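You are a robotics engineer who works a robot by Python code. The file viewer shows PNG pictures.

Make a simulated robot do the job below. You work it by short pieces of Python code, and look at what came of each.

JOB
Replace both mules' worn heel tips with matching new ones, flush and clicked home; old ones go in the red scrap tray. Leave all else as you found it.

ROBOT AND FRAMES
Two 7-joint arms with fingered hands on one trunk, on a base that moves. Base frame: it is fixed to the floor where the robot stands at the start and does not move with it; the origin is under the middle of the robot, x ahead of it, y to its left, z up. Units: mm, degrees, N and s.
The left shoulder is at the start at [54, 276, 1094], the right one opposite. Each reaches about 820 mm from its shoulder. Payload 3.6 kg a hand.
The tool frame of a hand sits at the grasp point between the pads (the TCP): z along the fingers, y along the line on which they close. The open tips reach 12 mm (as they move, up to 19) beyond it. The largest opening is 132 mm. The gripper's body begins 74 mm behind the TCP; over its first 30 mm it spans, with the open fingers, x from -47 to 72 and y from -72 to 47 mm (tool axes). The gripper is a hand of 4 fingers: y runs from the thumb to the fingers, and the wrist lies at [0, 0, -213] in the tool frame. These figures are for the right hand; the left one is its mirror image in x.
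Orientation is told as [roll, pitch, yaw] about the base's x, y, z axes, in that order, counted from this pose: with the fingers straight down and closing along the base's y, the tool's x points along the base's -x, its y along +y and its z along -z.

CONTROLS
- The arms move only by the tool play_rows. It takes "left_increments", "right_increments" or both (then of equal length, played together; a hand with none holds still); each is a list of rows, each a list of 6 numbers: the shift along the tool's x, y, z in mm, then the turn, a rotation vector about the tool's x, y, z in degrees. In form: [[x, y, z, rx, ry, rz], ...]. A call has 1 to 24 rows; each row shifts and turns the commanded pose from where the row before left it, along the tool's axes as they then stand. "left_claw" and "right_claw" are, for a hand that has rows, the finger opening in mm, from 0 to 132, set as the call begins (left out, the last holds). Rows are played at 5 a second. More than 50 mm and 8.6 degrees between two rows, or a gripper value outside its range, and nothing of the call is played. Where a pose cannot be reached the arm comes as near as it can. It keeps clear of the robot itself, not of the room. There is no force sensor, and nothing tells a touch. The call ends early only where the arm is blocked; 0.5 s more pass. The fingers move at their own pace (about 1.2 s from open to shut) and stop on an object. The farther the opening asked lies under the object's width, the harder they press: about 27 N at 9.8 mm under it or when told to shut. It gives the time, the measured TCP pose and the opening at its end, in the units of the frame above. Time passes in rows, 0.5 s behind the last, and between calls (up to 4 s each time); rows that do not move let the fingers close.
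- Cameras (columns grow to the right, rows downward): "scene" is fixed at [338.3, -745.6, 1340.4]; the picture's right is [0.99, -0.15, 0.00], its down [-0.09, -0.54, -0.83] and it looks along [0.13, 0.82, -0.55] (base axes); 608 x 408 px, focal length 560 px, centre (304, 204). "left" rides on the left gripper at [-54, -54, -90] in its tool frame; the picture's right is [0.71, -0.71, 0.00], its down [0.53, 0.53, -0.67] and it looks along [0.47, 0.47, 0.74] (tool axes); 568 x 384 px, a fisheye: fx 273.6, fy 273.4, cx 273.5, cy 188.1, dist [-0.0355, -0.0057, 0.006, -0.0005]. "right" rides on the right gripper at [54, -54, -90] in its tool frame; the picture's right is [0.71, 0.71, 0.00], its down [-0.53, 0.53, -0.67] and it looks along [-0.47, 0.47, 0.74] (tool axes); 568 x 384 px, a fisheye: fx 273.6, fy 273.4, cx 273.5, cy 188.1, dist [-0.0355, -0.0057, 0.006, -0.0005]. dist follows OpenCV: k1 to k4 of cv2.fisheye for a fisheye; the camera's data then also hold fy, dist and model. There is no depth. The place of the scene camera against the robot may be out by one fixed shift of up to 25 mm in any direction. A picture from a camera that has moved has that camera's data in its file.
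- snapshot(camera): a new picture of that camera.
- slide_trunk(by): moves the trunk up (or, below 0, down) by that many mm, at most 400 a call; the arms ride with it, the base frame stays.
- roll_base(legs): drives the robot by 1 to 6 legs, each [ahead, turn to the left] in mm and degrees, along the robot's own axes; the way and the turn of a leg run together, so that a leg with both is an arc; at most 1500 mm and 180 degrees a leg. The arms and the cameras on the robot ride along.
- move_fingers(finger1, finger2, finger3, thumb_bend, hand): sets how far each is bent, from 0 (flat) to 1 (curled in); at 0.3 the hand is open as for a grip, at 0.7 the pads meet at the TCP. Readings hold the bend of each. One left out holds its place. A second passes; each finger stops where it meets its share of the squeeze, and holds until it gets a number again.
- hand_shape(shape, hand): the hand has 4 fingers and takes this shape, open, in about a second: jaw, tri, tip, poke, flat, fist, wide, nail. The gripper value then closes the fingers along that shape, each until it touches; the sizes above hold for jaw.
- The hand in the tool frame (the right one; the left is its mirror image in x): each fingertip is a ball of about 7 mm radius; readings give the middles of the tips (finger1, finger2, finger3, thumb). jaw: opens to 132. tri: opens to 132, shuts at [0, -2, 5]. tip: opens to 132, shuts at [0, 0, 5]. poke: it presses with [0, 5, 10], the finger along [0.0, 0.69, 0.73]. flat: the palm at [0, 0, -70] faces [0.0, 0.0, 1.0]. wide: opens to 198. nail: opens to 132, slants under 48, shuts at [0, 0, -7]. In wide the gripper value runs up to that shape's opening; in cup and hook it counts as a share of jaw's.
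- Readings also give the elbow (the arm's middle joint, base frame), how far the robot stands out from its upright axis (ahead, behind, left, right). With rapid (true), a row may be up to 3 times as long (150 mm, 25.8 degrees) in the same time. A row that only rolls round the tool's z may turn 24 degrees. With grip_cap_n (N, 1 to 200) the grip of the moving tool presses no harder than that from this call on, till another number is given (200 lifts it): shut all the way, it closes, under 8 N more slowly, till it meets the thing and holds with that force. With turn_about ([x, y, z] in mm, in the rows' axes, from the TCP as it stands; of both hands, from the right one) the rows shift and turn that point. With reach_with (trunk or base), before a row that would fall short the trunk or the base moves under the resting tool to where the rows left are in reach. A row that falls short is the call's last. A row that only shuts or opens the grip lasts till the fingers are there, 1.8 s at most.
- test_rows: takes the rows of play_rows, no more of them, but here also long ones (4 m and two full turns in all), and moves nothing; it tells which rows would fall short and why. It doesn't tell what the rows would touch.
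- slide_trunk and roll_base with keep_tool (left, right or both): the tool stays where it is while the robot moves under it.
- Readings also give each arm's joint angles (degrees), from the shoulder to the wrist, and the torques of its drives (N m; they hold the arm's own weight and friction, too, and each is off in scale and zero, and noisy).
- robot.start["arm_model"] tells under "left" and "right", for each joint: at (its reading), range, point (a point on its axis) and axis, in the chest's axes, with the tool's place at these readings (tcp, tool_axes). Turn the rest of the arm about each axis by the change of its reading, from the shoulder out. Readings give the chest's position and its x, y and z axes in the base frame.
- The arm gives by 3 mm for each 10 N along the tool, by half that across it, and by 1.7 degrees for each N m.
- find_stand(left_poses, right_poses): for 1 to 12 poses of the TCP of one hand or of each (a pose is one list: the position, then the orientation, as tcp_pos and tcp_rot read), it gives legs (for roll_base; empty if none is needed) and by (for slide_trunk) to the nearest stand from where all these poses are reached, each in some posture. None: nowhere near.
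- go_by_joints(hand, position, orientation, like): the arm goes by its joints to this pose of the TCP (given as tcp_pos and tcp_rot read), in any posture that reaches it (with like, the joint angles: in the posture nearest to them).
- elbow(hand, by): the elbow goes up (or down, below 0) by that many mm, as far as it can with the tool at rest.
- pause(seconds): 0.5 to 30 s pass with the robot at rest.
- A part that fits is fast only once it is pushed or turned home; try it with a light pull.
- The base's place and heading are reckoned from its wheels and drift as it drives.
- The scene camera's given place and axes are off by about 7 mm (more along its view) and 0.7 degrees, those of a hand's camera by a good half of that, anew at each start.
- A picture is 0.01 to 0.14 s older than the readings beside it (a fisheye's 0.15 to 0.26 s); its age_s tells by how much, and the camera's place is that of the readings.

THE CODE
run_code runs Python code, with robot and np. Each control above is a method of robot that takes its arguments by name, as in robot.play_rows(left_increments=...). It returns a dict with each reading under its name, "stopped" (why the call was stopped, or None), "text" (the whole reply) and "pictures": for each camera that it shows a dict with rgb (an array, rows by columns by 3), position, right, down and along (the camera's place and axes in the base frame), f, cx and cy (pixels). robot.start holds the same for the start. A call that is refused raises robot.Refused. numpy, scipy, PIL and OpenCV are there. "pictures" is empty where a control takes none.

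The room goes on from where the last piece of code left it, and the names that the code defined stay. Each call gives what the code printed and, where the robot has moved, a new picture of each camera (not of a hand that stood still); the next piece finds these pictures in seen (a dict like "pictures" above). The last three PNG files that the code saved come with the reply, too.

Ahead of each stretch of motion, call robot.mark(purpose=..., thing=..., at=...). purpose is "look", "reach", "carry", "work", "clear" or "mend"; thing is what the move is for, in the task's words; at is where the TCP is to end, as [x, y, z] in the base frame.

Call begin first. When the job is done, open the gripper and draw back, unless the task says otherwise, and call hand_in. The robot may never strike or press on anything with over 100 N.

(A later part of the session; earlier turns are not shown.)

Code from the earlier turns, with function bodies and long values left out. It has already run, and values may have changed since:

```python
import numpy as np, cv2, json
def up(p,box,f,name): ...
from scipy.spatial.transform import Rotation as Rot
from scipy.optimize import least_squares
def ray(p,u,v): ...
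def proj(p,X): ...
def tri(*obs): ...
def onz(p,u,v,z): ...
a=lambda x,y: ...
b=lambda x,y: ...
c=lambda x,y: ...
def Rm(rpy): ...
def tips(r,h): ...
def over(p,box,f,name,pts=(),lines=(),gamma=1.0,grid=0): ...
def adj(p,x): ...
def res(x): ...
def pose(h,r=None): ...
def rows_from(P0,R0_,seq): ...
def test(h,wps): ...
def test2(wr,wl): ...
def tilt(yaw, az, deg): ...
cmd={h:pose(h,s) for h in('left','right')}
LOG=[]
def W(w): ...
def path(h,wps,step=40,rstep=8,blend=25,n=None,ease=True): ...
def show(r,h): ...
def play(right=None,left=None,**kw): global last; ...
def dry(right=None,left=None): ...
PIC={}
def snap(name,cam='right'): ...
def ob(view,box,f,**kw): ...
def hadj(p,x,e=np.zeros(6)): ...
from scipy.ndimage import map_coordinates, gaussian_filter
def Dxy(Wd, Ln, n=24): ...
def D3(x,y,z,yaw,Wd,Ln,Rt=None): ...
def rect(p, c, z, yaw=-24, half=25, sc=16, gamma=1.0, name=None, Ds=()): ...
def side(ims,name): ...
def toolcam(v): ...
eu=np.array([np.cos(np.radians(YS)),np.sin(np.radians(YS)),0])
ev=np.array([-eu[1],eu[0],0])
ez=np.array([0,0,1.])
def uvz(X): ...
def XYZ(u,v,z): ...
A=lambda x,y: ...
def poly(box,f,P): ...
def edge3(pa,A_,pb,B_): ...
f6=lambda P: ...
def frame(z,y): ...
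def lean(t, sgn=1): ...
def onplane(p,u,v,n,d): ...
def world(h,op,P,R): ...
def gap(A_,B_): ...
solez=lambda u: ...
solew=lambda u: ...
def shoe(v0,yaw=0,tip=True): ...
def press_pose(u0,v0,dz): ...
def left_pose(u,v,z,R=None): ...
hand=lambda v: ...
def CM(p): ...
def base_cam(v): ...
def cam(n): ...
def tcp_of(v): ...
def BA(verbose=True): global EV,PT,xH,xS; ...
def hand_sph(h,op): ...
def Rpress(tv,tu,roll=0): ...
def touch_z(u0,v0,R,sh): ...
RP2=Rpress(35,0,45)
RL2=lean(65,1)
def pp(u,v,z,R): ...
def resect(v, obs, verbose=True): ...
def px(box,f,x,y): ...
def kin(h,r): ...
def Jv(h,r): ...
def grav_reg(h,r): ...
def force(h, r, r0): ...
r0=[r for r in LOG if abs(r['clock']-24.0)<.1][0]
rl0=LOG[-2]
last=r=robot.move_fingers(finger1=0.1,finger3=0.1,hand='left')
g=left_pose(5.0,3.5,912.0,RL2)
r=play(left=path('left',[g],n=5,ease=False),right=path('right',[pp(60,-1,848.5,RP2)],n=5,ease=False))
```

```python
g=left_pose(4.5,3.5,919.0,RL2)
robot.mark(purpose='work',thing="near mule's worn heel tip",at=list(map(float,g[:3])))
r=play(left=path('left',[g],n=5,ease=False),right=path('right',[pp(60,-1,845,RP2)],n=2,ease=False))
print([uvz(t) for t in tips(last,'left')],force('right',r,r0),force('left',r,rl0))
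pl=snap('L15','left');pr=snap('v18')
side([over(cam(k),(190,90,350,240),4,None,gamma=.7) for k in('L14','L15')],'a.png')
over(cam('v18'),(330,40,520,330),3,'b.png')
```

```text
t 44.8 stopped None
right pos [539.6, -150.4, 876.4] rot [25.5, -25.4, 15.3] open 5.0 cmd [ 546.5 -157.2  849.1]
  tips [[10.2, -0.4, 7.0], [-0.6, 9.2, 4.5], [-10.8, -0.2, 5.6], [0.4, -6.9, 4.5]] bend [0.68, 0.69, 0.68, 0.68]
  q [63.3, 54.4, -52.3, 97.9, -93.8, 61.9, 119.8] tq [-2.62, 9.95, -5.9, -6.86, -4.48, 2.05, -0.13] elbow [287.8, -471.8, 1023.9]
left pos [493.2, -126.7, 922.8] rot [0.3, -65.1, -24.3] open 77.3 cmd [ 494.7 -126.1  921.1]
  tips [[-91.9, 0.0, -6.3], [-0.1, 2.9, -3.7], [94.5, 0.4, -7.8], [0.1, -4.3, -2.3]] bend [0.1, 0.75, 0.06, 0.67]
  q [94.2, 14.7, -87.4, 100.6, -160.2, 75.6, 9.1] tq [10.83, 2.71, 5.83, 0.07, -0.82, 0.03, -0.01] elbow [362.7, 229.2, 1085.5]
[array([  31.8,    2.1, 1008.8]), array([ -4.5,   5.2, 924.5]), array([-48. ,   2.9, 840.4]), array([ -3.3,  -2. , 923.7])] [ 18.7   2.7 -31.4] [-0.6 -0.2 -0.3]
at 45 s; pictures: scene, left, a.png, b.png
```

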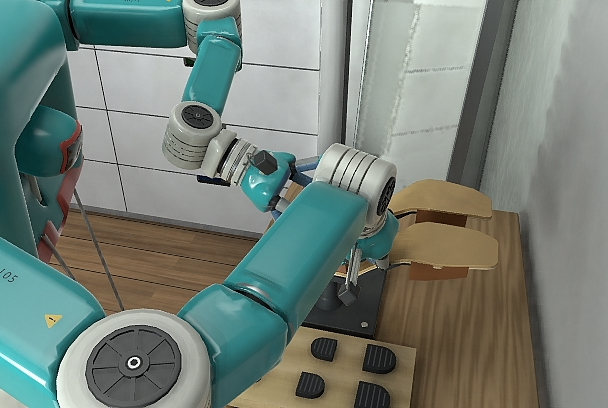

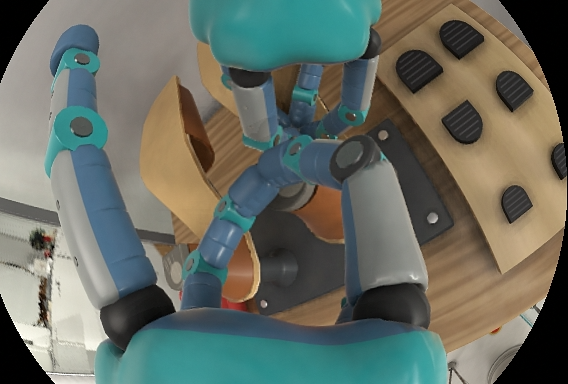

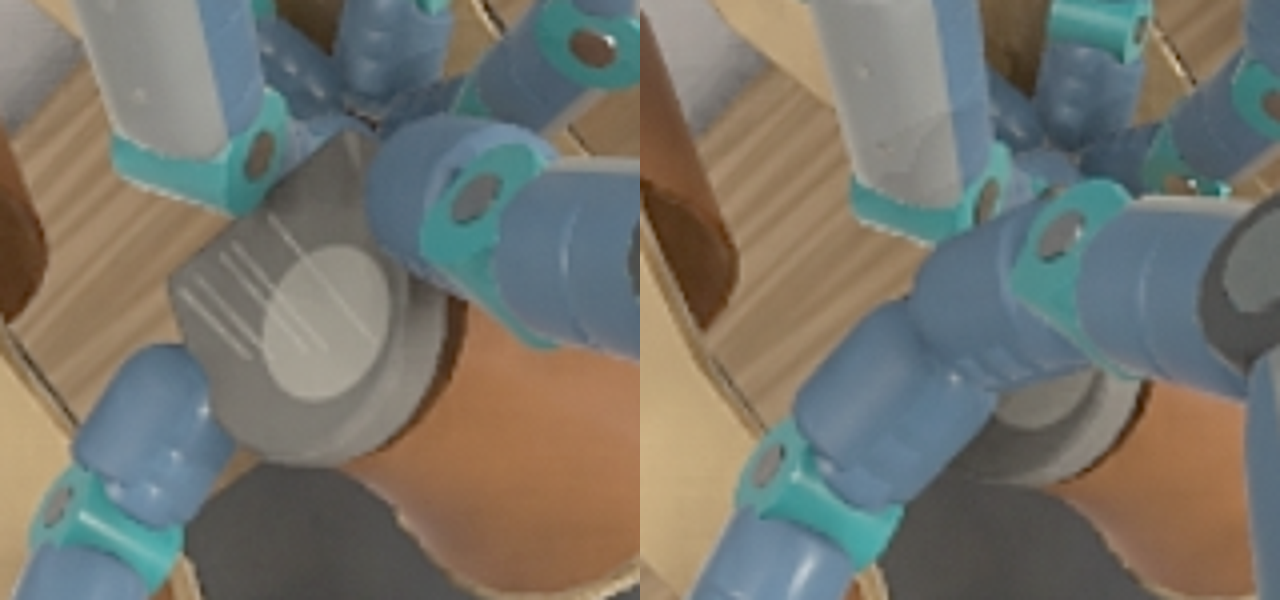

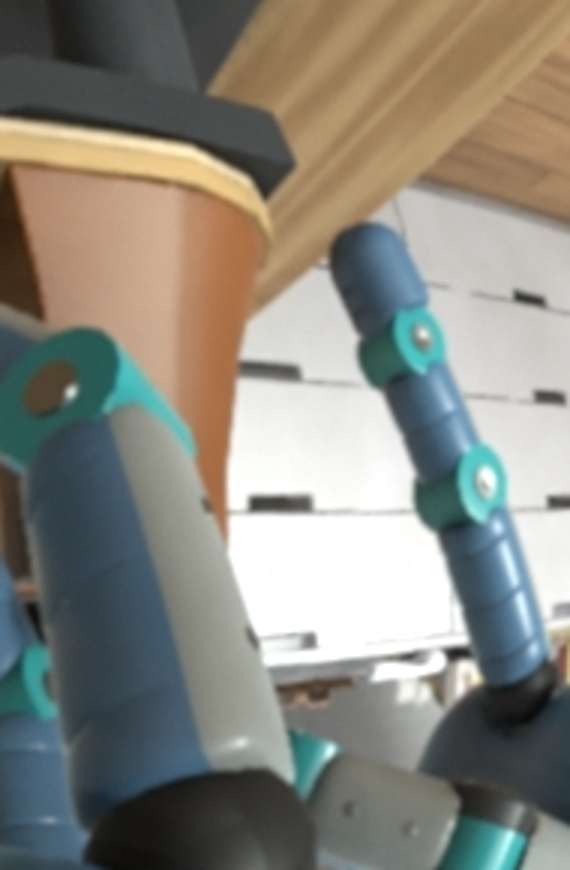

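```python
def gray(p): return p['rgb'].astype(float).mean(2)
def edges_along(p,X,N,rng,sign,img=None,sm=0.6):
    # X: model points, N: in-plane outward normals; returns image points of the strongest step
    g=gaussian_filter(gray(p) if img is None else img,sm);t=np.linspace(-rng,rng,61);out=[];wt=[]
    for x,n in zip(X,N):
        uv=proj(p,x+t[:,None]*n);v=map_coordinates(g,[uv[:,1],uv[:,0]],order=3,mode='nearest');d=np.gradient(v)
        d=np.abs(d) if sign==0 else d*sign;i=d[2:-2].argmax()+2
        den=d[i-1]-2*d[i]+d[i+1];f=np.clip(.5*(d[i-1]-d[i+1])/den,-1,1) if den<0 else 0
        out.append(uv[i]+f*(uv[i+1]-uv[i-1])/2);wt.append(d[i])
    return np.array(out),np.array(wt)
def fit_spot(p,uv0,z0,rad=None,nrm=None):
    c0=onz(p,*uv0,z0);th=np.linspace(0,2*np.pi,60,endpoint=False);N=np.c_[np.cos(th),np.sin(th),0*th];r_=8.6
    for it in range(2):
        E,w=edges_along(p,c0+r_*N,N,1.5,-1);Q=np.array([onz(p,*e,z0) for e in E])
        f=least_squares(lambda x:np.hypot(Q[:,0]-x[0],Q[:,1]-x[1])-x[2],[*c0[:2],r_],loss='soft_l1',f_scale=.1)
        c0=np.r_[f.x[:2],z0];r_=f.x[2]
    if rad: c0=p['position']+(c0-p['position'])*rad/r_
    return c0,r_,np.std(f.fun)
SP={'v2':px((190,50),6,493,537),'v3':px((170,80),5,571,446),'v4':px((170,80),5,578,490),'L1':px((230,70),10,473,552),'L2':px((170,80),5,534,446),'L6':px((225,80),10,435,465),'L7':px((170,80),4,405,314),'L8':px((170,80),5,519,441),'L10':px((170,80),5,477,441),'L11':px((170,80),5,484,444),'L12':px((190,90),4,317,318),'L14':px((190,90),4,326,322)}
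for k,uv in SP.items():
    c_,r_,sd=fit_spot(cam(k),uv,904.8);print(k,uvz(c_),round(r_,2),round(sd,2))
print('touch-based: tip top against the pad middles')
for k in('L8','L11','L12','L14'):
    p=cam(k);P,R=tcp_of(k);ft=np.array(PIC[k]['r']['left_fingertips']);mid=P+R@((ft[1]+ft[3])/2)
    c_,r_,_=fit_spot(p,SP[k],904.8);d=c_-p['position'];t=((mid-4.3*ev)-p['position'])@ev/(d@ev);X=p['position']+t*d
    print(k,'top above pad',round(X[2]-mid[2],1),'u of tip middle - pad',round((X-mid)@eu+3.9,1),'spot r',round(r_*t,2))
```

```text
v2 [ -4.4  -3.5 904.8] 8.37 0.2
v3 [ -4.6  -3.5 904.8] 8.34 0.21
v4 [ -4.7  -3.5 904.8] 8.42 0.18
L1 [ -4.3  -3.7 904.8] 8.39 0.24
L2 [ -4.   -3.9 904.8] 8.29 0.29
L6 [ -6.1  -1.3 904.8] 8.34 0.29
L7 [ -2.   -3.4 904.8] 8.35 0.26
L8 [ -1.5  -3.3 904.8] 8.39 0.26
L10 [  3.4   0.8 904.8] 8.45 0.28
L11 [  1.1  -0.6 904.8] 8.43 0.2
L12 [  2.7   3.1 904.8] 8.83 0.19
L14 [  2.5   3.7 904.8] 8.84 0.21
touch-based: tip top against the pad middles
L8 top above pad 4.6 u of tip middle - pad -2.3 spot r 8.2
L11 top above pad 6.7 u of tip middle - pad -2.2 spot r 8.2
L12 top above pad 5.5 u of tip middle - pad -2.3 spot r 8.33
L14 top above pad 4.0 u of tip middle - pad -2.2 spot r 8.37
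at 45 s; pictures: none, as the robot has not moved
```

```python
g=left_pose(6.5,4.5,897.0,RL2)
seq=[cmd['left']]*2+path('left',[g],n=5)+[W(g)]
robot.mark(purpose='mend',thing="near mule's worn heel tip",at=list(map(float,g[:3])))
r=play(left=seq,left_claw=44)
print([uvz(t) for t in tips(last,'left')],force('right',r,r0))
pl=snap('L16','left');pr=snap('v19')
over(cam('L16'),(170,80,380,260),5,'a.png',tips(last,'left'),gamma=.7)
over(cam('v19'),(0,0,568,384),2,'b.png',tips(last,'left'))
```

```text
t 47.2 stopped None
left pos [496.6, -125.7, 902.5] rot [0.4, -65.1, -24.3] open 44.7 cmd [ 496.9 -126.   899.1]
  tips [[-96.0, -0.2, -8.8], [-0.7, 28.3, 5.3], [94.5, 0.4, -7.8], [-0.2, -28.9, 5.0]] bend [0.05, 0.57, 0.06, 0.57]
  q [92.1, 13.8, -89.1, 99.0, -162.8, 74.5, 10.1] tq [10.84, 3.24, 5.74, 0.05, -0.86, -0.03, -0.01] elbow [360.8, 228.0, 1072.1]
[array([ 34. ,   4.2, 993.3]), array([  6.6,  32.9, 901. ]), array([-45.3,   5.2, 820.1]), array([  6.2, -24.3, 900.5])] [ 18.5   2.1 -30.8]
at 47 s; pictures: scene, left, a.png, b.png
```

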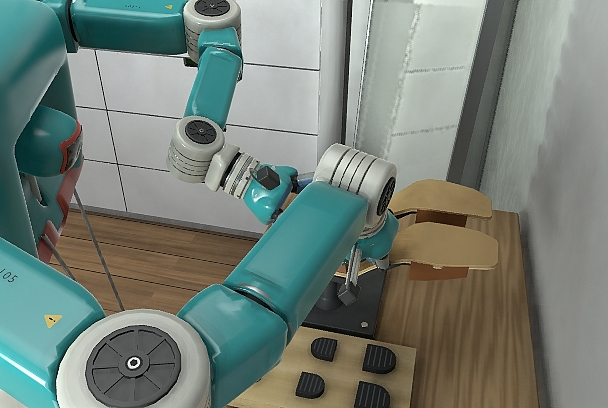

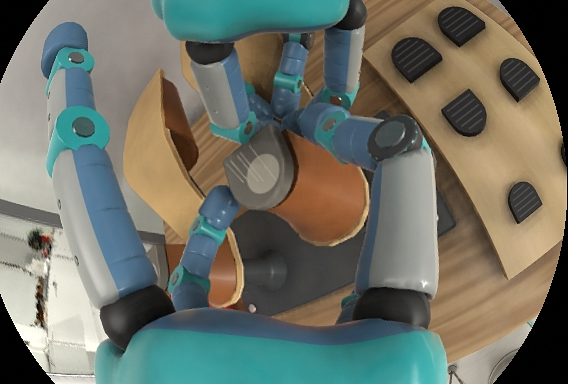

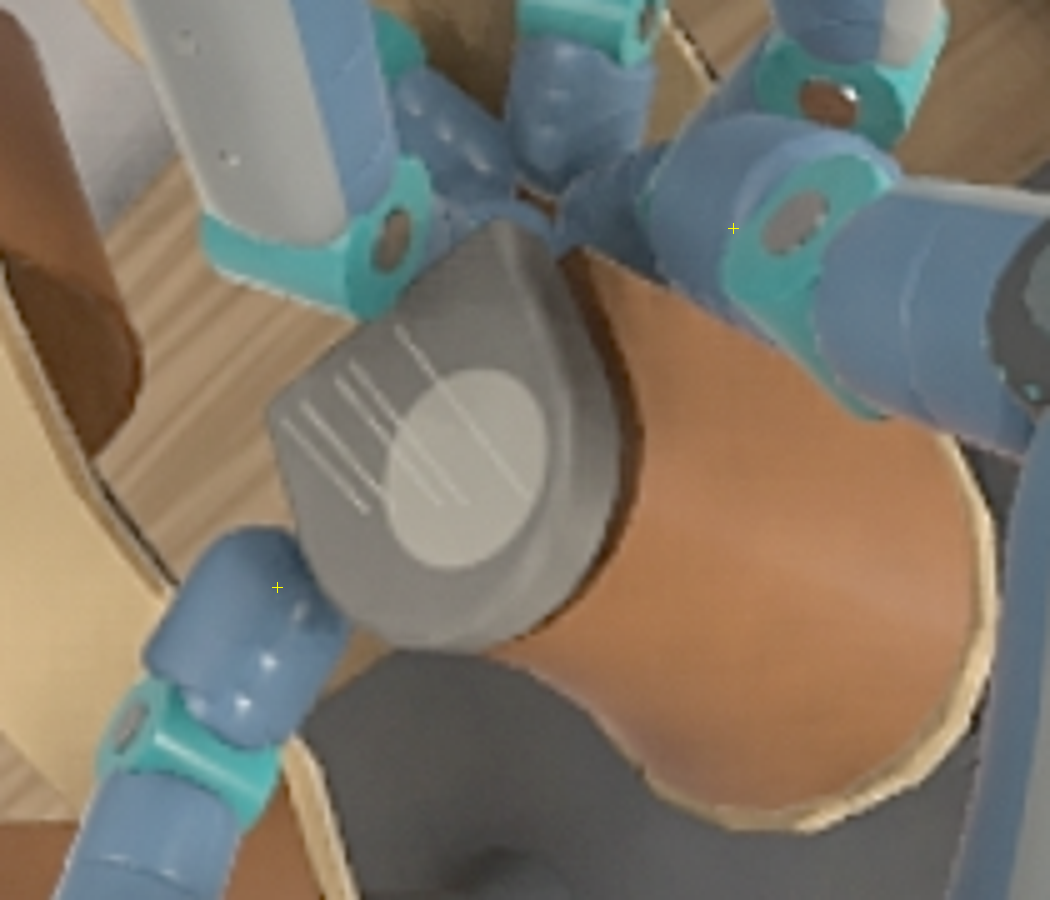

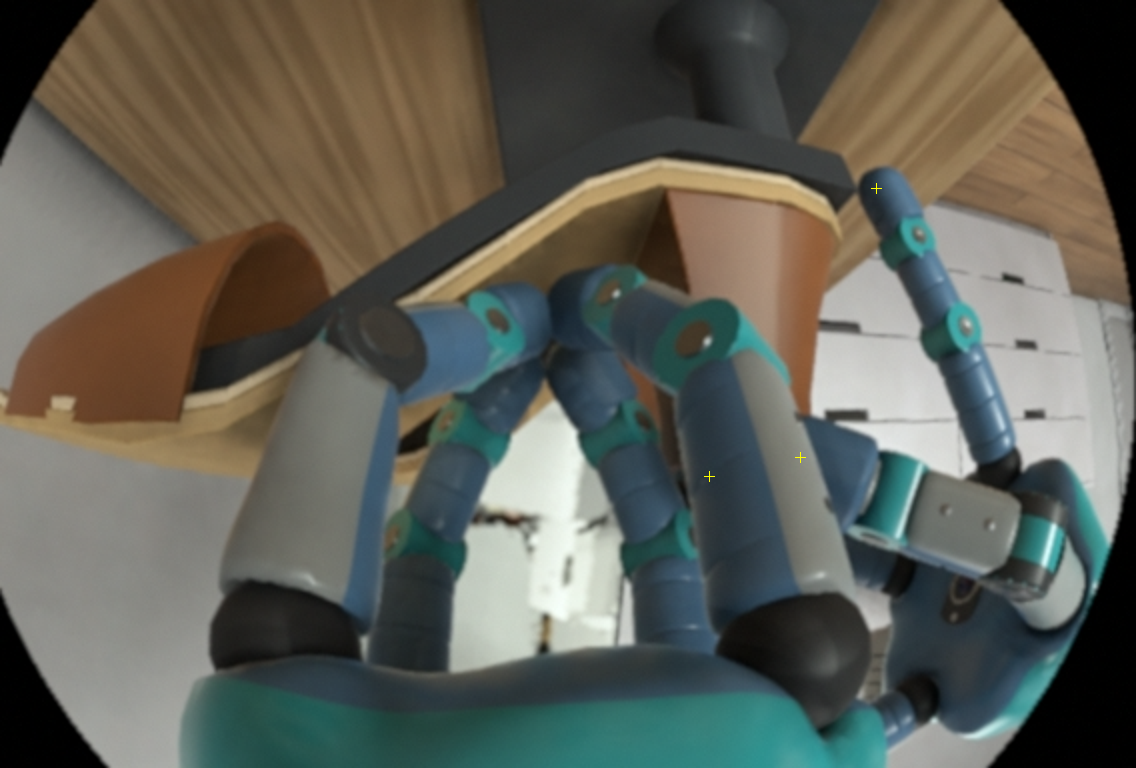

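```python
SP['L16']=px((170,80),5,467,468)
for k in('L7','L10','L11','L14','L16'):
    p=cam(k);P,R=tcp_of(k);mid=P+R@[0,0,5]
    c_,r_,sd=fit_spot(p,SP[k],904.8,rad=8.28);print(k,'tip middle - pad middle (u,v,z)',(uvz(c_)-uvz(mid)+[3.9,4.3,0]).round(1),round(r_,2),round(sd,2))
side([over(cam(k),(215,110,315,220),7,None,gamma=.6) for k in('L10','L16')],'a.png')
```

```text
L7 tip middle - pad middle (u,v,z) [ 2.9 -0.5  4. ] 8.35 0.26
L10 tip middle - pad middle (u,v,z) [0.1 3.  4.6] 8.45 0.28
L11 tip middle - pad middle (u,v,z) [-1.7  1.6  5.8] 8.43 0.2
L14 tip middle - pad middle (u,v,z) [-2.9  0.7  4.8] 8.84 0.21
L16 tip middle - pad middle (u,v,z) [-5.6  1.3 10.4] 8.87 0.26
at 47 s; pictures: a.png
```

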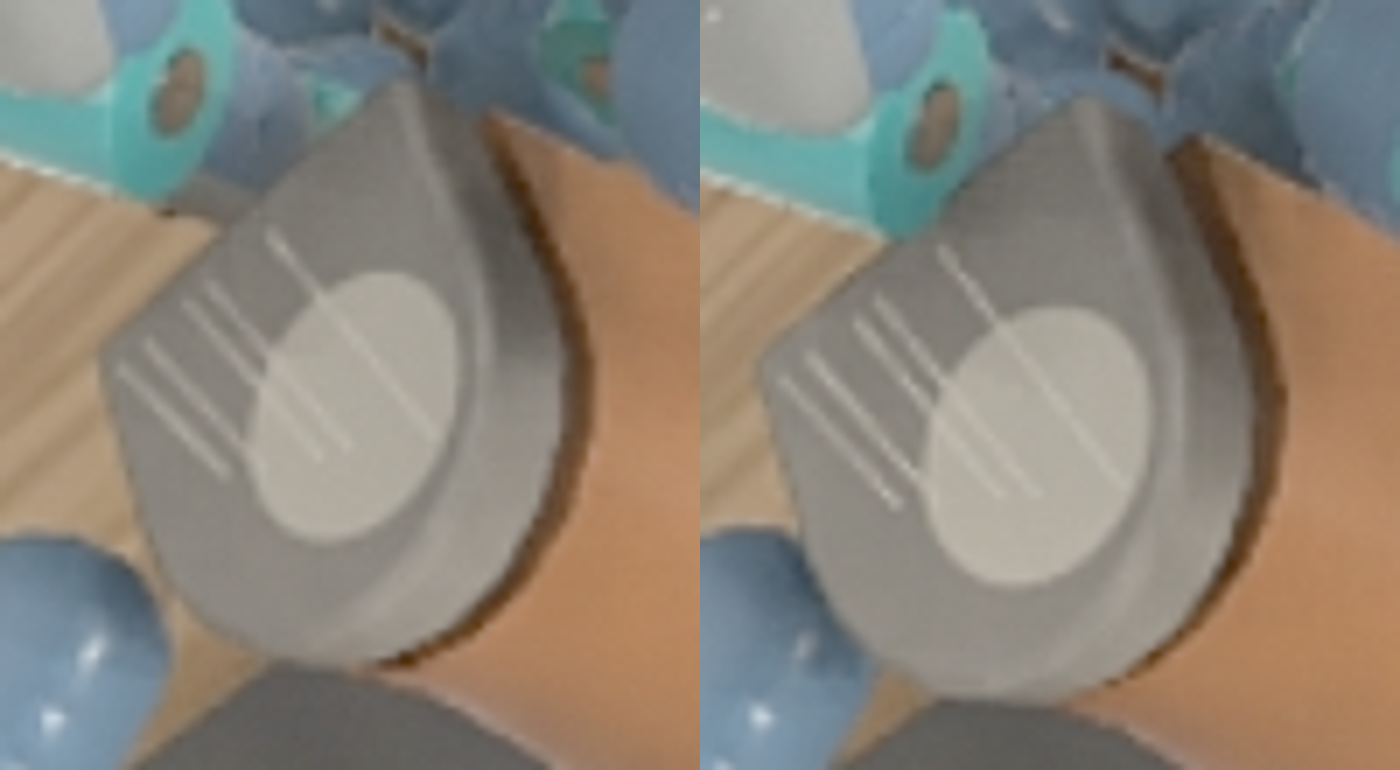

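```python
RS=np.c_[eu,ev,ez]
def inD(x,y,Wd,Ln):
    r=Wd/2;cx=-Ln/2+r
    return (np.abs(y)<r)&(x<Ln/2)&((x>cx)|(np.hypot(x-cx,y)<r))
gx,gy=np.meshgrid(np.arange(-15,15,.35),np.arange(-15,15,.35));m=inD(gx,gy,26,26);G=np.c_[gx[m],gy[m],np.zeros(m.sum())]
def place(Gp,x): return Gp@(RS@Rot.from_rotvec(np.radians(x[3:6])).as_matrix()).T+XYZ(*x[:3])
def sample(p,X,sm=.7):
    uv=proj(p,X);return map_coordinates(gaussian_filter(np.log(gray(p)+5),sm),[uv[:,1],uv[:,0]],order=3,mode='nearest')
Bq=np.c_[np.ones(len(G)),G[:,0],G[:,1],G[:,0]**2,G[:,1]**2,G[:,0]*G[:,1]]
def fit_top(p,T,x0,keep=None):
    keep=np.ones(len(G),bool) if keep is None else keep
    A_=np.c_[T,Bq][keep];Pj=np.linalg.pinv(A_)
    def res(x):
        v=sample(p,place(G[keep],x));c_=Pj@v;return (v-A_@c_)/c_[0]
    f=least_squares(res,x0,loss='soft_l1',f_scale=.03,diff_step=None,x_scale=[1,1,1,3,3,3])
    return f.x,np.std(f.fun)
Tm=sample(cam('L1'),place(G,np.array([-.4,.5,904.8,0,0,0])))
for k,x0 in(('L2',[0,.4,904.8]),('L7',[1.9,.9,904.8]),('L10',[5.5,3.8,906.5]),('L11',[3.8,2.5,906.5]),('L14',[2,4,909]),('L16',[2,5,910])):
    x,sd=fit_top(cam(k),Tm,np.r_[x0,0,0,0.]);P,R=tcp_of(k)
    print(k,x.round(1),round(sd,3),'minus pad',(x[:3]-uvz(P+R@[0,0,5])).round(1))
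x16=x
def Dm(x,dz,Wd=30,Ln=30): q=Dxy(Wd,Ln);return place(np.c_[q,np.full(len(q),dz)],x)
over(cam('L16'),(215,110,315,220),9,'a.png',lines=[Dm(x16,0),Dm(x16,-8)],gamma=.6)
```

```text
L2 [  0.    0.9 903.3  -0.1   0.2   0.2] 0.023 minus pad [-0.1  1.3  0.9]
L7 [  2.2   1.  904.4  -1.   -1.1  -0.2] 0.022 minus pad [ 3.8 -0.   2.9]
L10 [  6.4   4.1 905.9  -1.2   0.   -0.7] 0.024 minus pad [0.4 3.1 4.1]
L11 [  4.2   2.8 905.8  -1.5   0.3  -0.5] 0.027 minus pad [-1.4  1.7  5.3]
L14 [  4.6   6.1 907.7  -0.2  -2.1  -2.2] 0.043 minus pad [-0.8  2.1  2.2]
L16 [  3.8   7.7 907.    1.4  -4.7  -3.4] 0.034 minus pad [-2.8  3.3  7.2]
at 47 s; pictures: a.png
```

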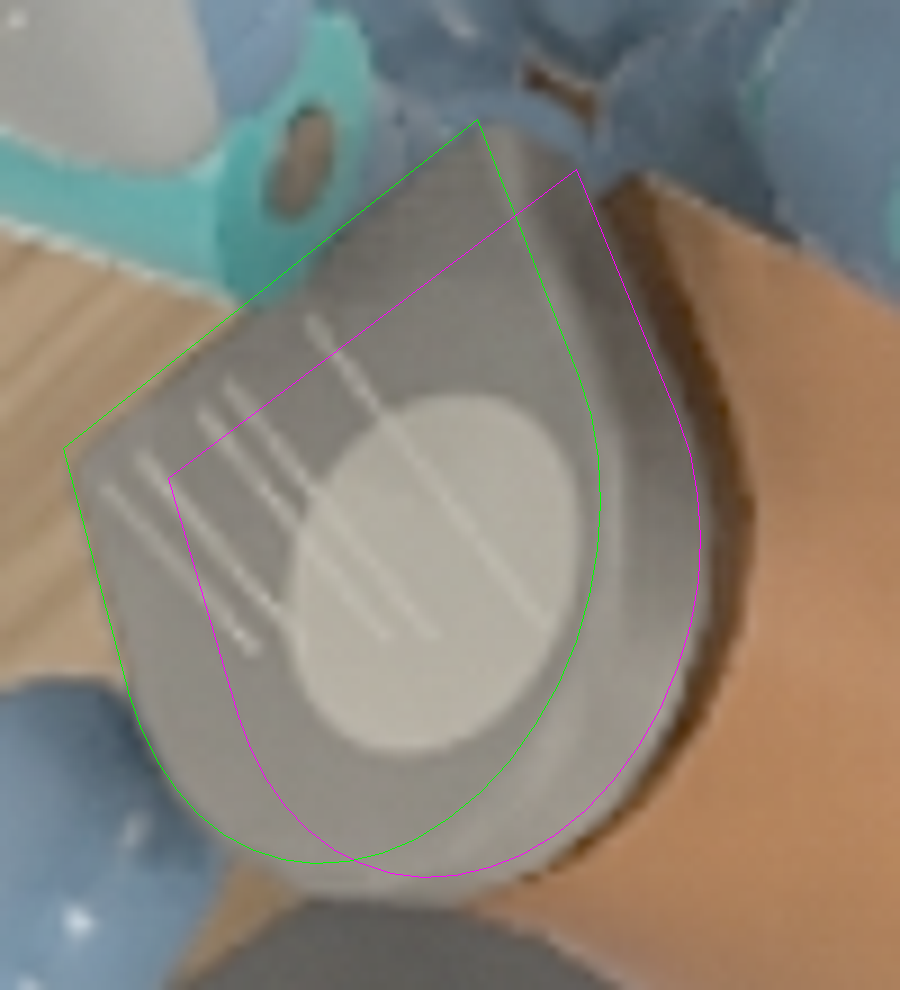

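```python
g=left_pose(3.0,6.3,895.8,RL2)
robot.mark(purpose='work',thing="near mule's worn heel tip",at=list(map(float,g[:3])))
r=play(left=[W(g)])
rl0=r
r=play(left=[W(g)],left_claw=0)
print([uvz(t) for t in tips(last,'left')],force('right',r,r0),force('left',r,rl0))
pl=snap('L17','left');pr=snap('v20')
over(cam('L17'),(170,80,380,260),5,'a.png',tips(last,'left'),gamma=.7)
def touchpose(k,uv):
    p=cam(k);P,R=tcp_of(k);ft=np.array(PIC[k]['r']['left_fingertips']);mid=P+R@((ft[1]+ft[3])/2)
    c_,r_,_=fit_spot(p,uv,906);d=c_-p['position'];t=((mid-4.3*ev)-p['position'])@ev/(d@ev);X=p['position']+t*d
    print(k,'top above pad',round(X[2]-mid[2],1),'u of tip middle - pad',round((X-mid)@eu+3.9,1),'spot r',round(r_*t,2))
```

```text
t 47.9 stopped None
left pos [494.0, -124.4, 900.0] rot [0.3, -65.1, -24.3] open 44.7 cmd [ 494.5 -122.9  897.9]
  tips [[-96.0, -0.2, -8.8], [-0.7, 28.3, 5.3], [94.5, 0.4, -7.8], [-0.2, -28.9, 5.0]] bend [0.05, 0.57, 0.06, 0.57]
  q [91.9, 14.0, -89.3, 99.8, -163.2, 74.9, 10.4] tq [11.12, 3.2, 5.57, -0.57, -0.79, 0.04, -0.03] elbow [363.7, 230.1, 1070.3]
t 49.4 stopped None
left pos [494.9, -123.5, 899.5] rot [0.1, -65.2, -24.3] open 28.9 cmd [ 494.5 -122.9  897.9]
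  tips [[-88.9, 0.4, -3.0], [0.1, 21.3, 3.5], [88.2, 0.8, -1.5], [-0.2, -18.1, 3.6]] bend [0.13, 0.62, 0.14, 0.62]
  q [91.9, 14.0, -89.3, 99.6, -163.2, 74.8, 10.4] tq [10.68, 3.09, 5.12, 0.32, -0.47, 0.23, 0.0] elbow [363.7, 230.1, 1070.3]
[array([ 33.7,   6.2, 981.5]), array([  2.3,  27.2, 898. ]), array([-39.3,   6.9, 820.1]), array([  2.4, -12.2, 898.2])] [ 19.4   2.7 -31.7] [-4.   1.2  0.3]
at 49 s; pictures: scene, left, a.png
```

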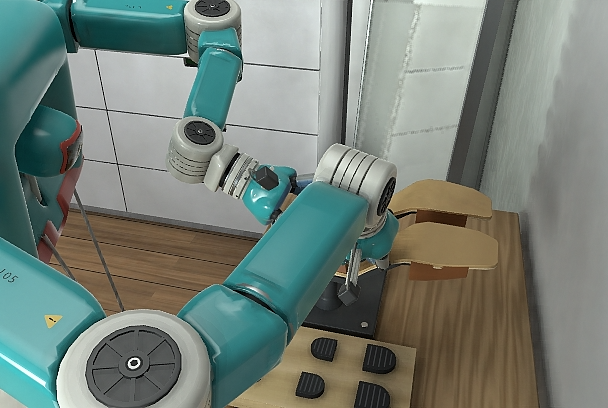

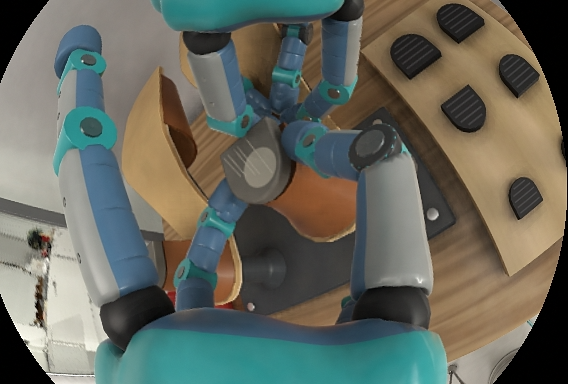

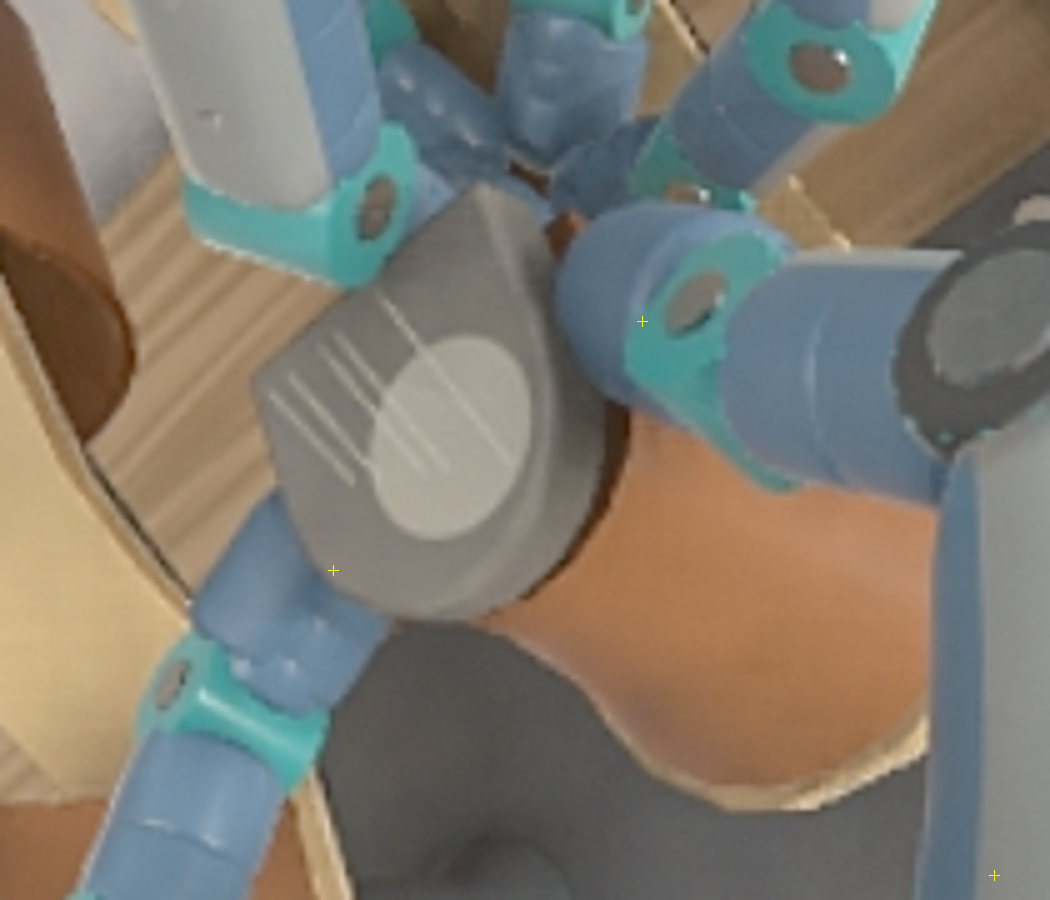

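```python
touchpose('L17',px((170,80),5,451,438))
last=r=robot.move_fingers(finger1=0.1,finger3=0.1,hand='left');LOG.append(r);show(r,['left'])
```

```text
L17 top above pad 9.8 u of tip middle - pad -1.1 spot r 8.5
t 50.3 stopped None
left pos [494.8, -123.4, 899.5] rot [0.0, -65.2, -24.2] open 79.8 cmd [ 494.5 -122.9  897.9]
  tips [[-91.7, -0.9, -6.3], [0.1, 21.3, 3.5], [92.1, -0.1, -6.7], [-0.2, -18.1, 3.6]] bend [0.1, 0.62, 0.11, 0.62]
  q [91.8, 14.0, -89.3, 99.6, -163.2, 74.8, 10.4] tq [10.46, 3.05, 5.15, 0.47, -0.36, 0.24, -0.08] elbow [363.7, 230.1, 1070.3]
at 50 s; pictures: scene, left
```

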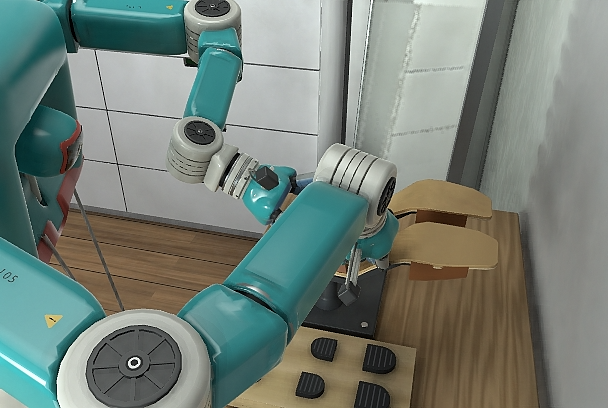

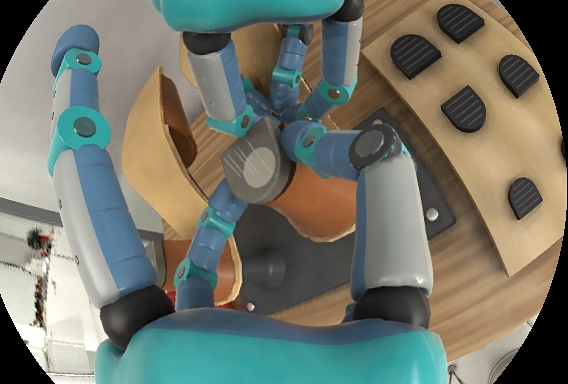

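```python
g=left_pose(3.6,6.5,895.8+13,RL2)
robot.mark(purpose='work',thing="near mule's worn heel tip",at=list(map(float,g[:3])))
r=play(left=path('left',[g],n=5,ease=False))
print([uvz(t) for t in tips(last,'left')],force('right',r,r0),force('left',r,rl0))
pl=snap('L18','left');pr=snap('v21')
side([over(cam(k),(190,90,350,240),4,None,gamma=.7) for k in('L17','L18')],'a.png')
over(cam('v21'),(330,40,520,330),3,'b.png')
```

```text
t 51.8 stopped None
left pos [494.0, -123.7, 903.6] rot [0.1, -64.3, -24.4] open 79.7 cmd [ 495.1 -123.   910.9]
  tips [[-91.7, -0.9, -6.3], [0.0, 18.8, 3.6], [92.1, -0.1, -6.7], [-0.2, -18.1, 3.6]] bend [0.1, 0.63, 0.11, 0.62]
  q [92.5, 14.5, -88.7, 100.4, -161.5, 74.9, 9.7] tq [16.52, 6.43, 10.89, -0.78, -4.37, 0.99, 0.01] elbow [366.2, 229.4, 1076.2]
[array([ 32.4,   4.3, 989. ]), array([  1.7,  24.2, 902.1]), array([-47.6,   5.6, 823.5]), array([  1.6, -12.7, 902.2])] [ 21.    3.1 -32.4] [-0.3  1.7 16.8]
at 52 s; pictures: scene, left, a.png, b.png
```

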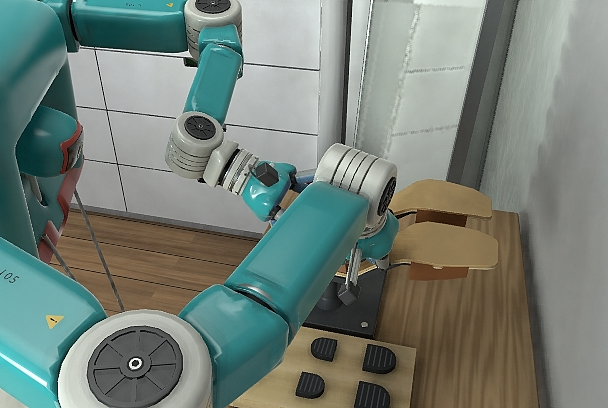

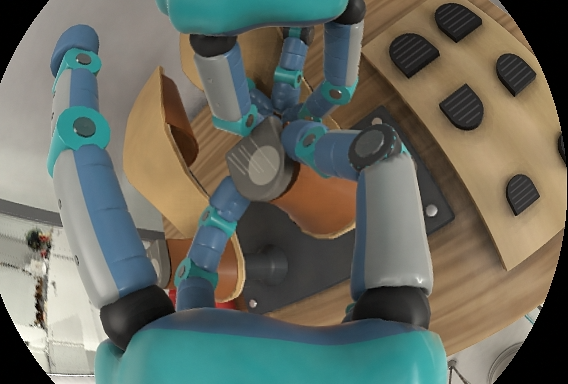

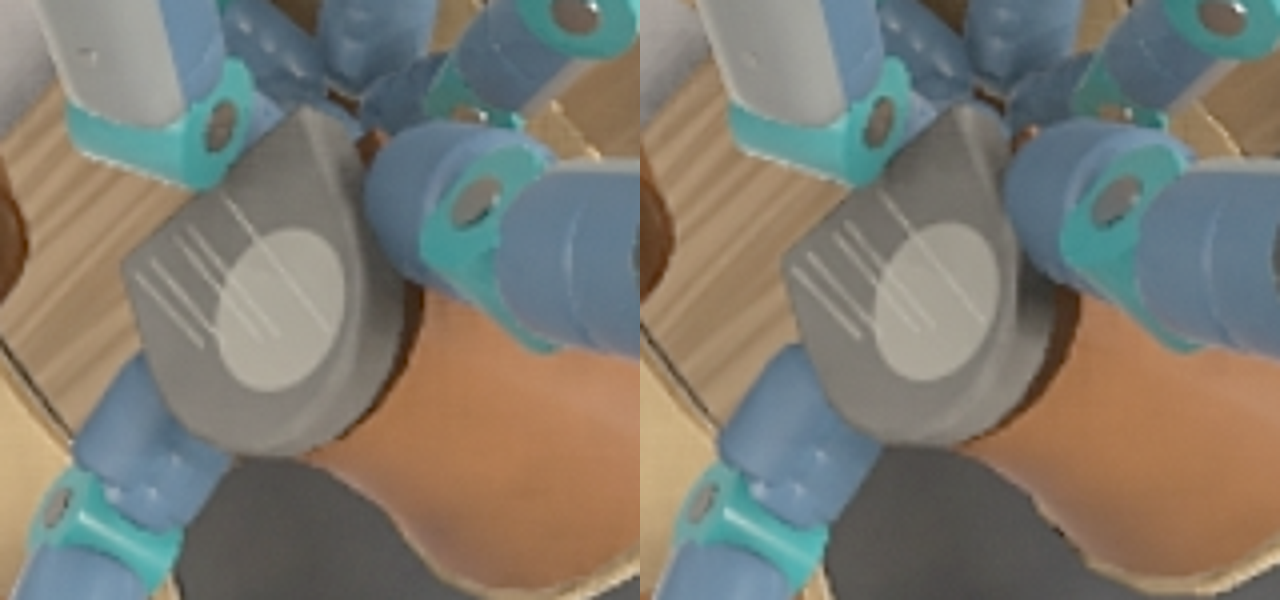

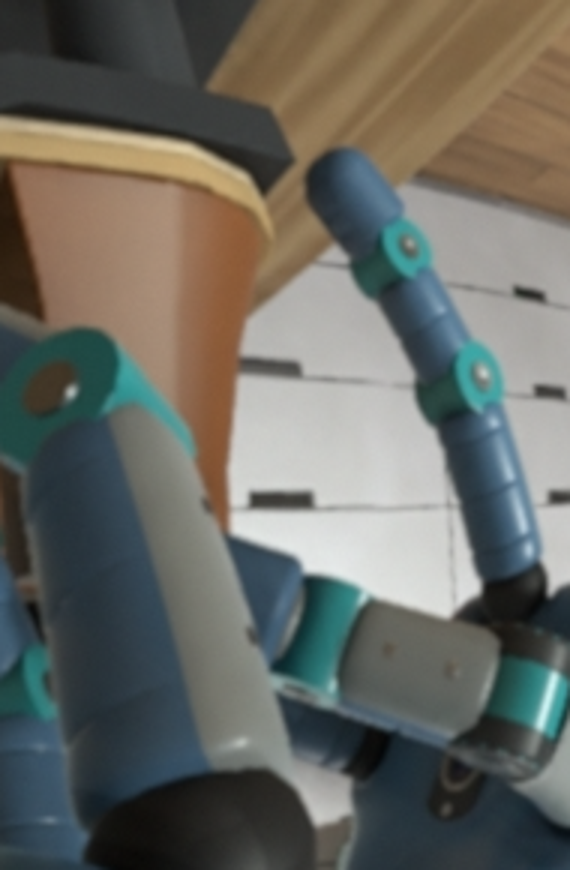

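```python
touchpose('L18',px((190,90),4,297,302))
g=left_pose(3.6,6.5,895.8+23,RL2)
robot.mark(purpose='work',thing="near mule's worn heel tip",at=list(map(float,g[:3])))
r=play(left=path('left',[g],n=5,ease=False))
print([uvz(t) for t in tips(last,'left')],force('right',r,r0),force('left',r,rl0))
pl=snap('L19','left');pr=snap('v22')
side([over(cam(k),(190,90,350,240),4,None,gamma=.7) for k in('L18','L19')],'a.png')
over(cam('v22'),(330,40,520,330),3,'b.png')
```

```text
L18 top above pad 8.7 u of tip middle - pad -0.5 spot r 8.23
t 53.3 stopped None
left pos [494.8, -124.4, 922.8] rot [0.2, -65.2, -24.5] open 77.5 cmd [ 495.1 -123.   920.9]
  tips [[-91.7, -0.9, -6.3], [0.0, 2.1, -4.6], [92.1, -0.1, -6.7], [0.5, -5.6, -2.1]] bend [0.1, 0.76, 0.11, 0.67]
  q [93.9, 15.2, -87.3, 101.1, -160.5, 75.7, 9.0] tq [10.8, 2.52, 5.59, -0.24, -0.81, 0.08, 0.04] elbow [362.8, 230.9, 1084.8]
[array([  32.1,    3.9, 1008.7]), array([ -4.8,   7.2, 924.7]), array([-45.3,   5.4, 842. ]), array([ -2.8,  -0.5, 923.2])] [ 19.8   2.5 -32.2] [-1.8 -0.1  0.3]
at 53 s; pictures: scene, left, a.png, b.png
```

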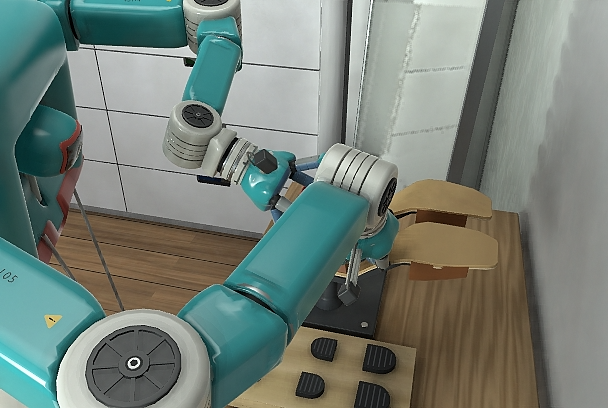

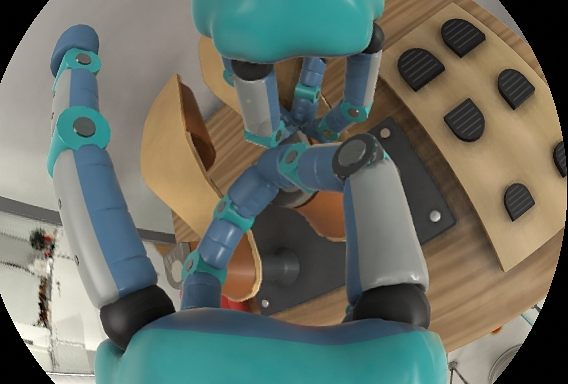

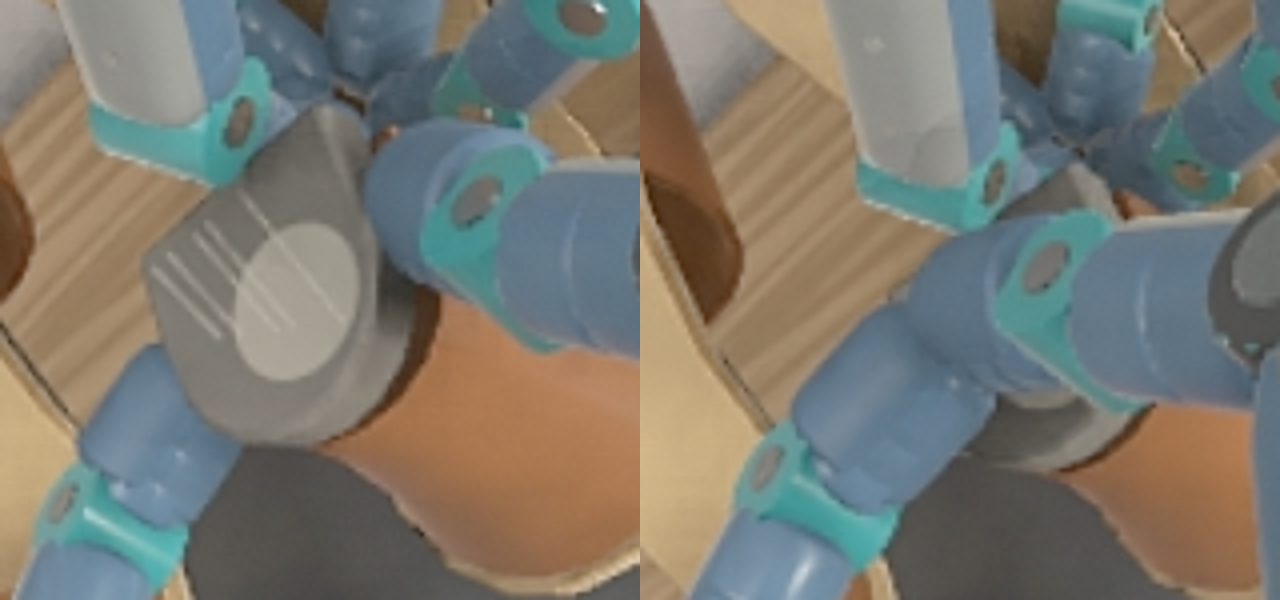

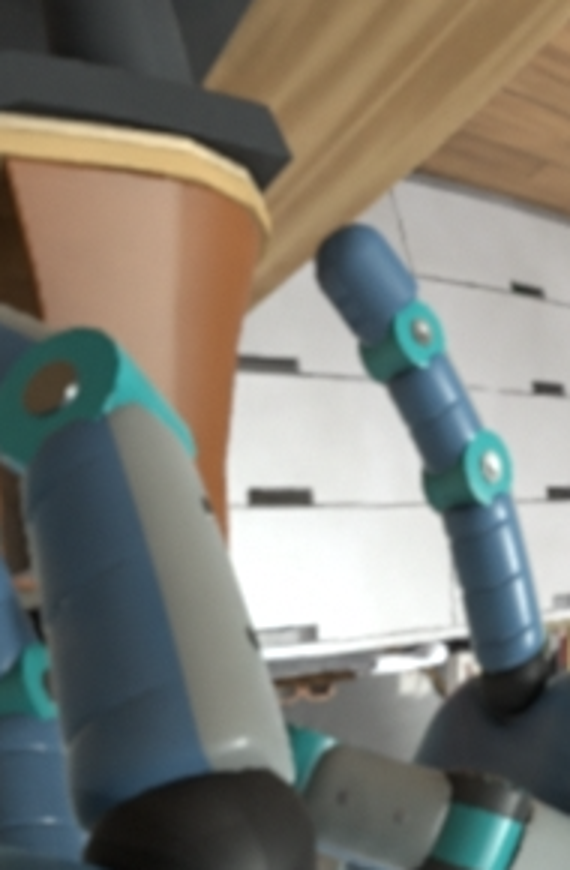

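```python
P,R=pose('right');Rw=world('right',6,P,R)
for f_ in range(4): print('finger',f_+1,'base',uvz(Rw[15*f_,:3]),'knuckle',uvz(Rw[15*f_+4,:3]),'distal',uvz(Rw[15*f_+9,:3]),'tip',uvz(Rw[15*f_+14,:3]))
print('knuckle disc seen',uvz(tri((cam('L16'),*px((170,80),5,392,238)),(cam('L19'),*px((190,90),4,993-640,182)),(cam('L6'),*px((130,0),4,437,328)))[0]))
side([over(cam(k),(215,100,295,190),5,None,gamma=.7) for k in('L8','L11','L14')],'a.png')
side([over(cam(k),(215,100,295,190),5,None,gamma=.7) for k in('L16','L17','L18')],'b.png')
over(cam('L16'),(190,60,340,220),6,'c.png',Rw[[15+4,15+9,15,4,9],:3],gamma=.7)
```

```text
finger 1 base [ 23.3 -63.9 920.6] knuckle [ 21.3 -46.9 892.1] distal [ 35.9 -20.3 879.5] tip [ 43.7  -3.2 868.5]
finger 2 base [ 23.1 -21.3 951. ] knuckle [ 21.    0.1 925.6] distal [ 35.7   3.5 896.4] tip [ 43.6   8.4 876.7]
finger 3 base [ 75.4 -21.6 951.9] knuckle [ 78.6  -0.3 926.6] distal [ 64.9   3.3 896.9] tip [ 57.7   8.3 877. ]
finger 4 base [ 75.7 -64.2 921.5] knuckle [ 78.9 -47.2 893.1] distal [ 65.  -20.4 880. ] tip [ 57.8  -3.2 868.7]
knuckle disc seen [  2.3 -11.3 931.6]
at 53 s; pictures: a.png, b.png, c.png
```

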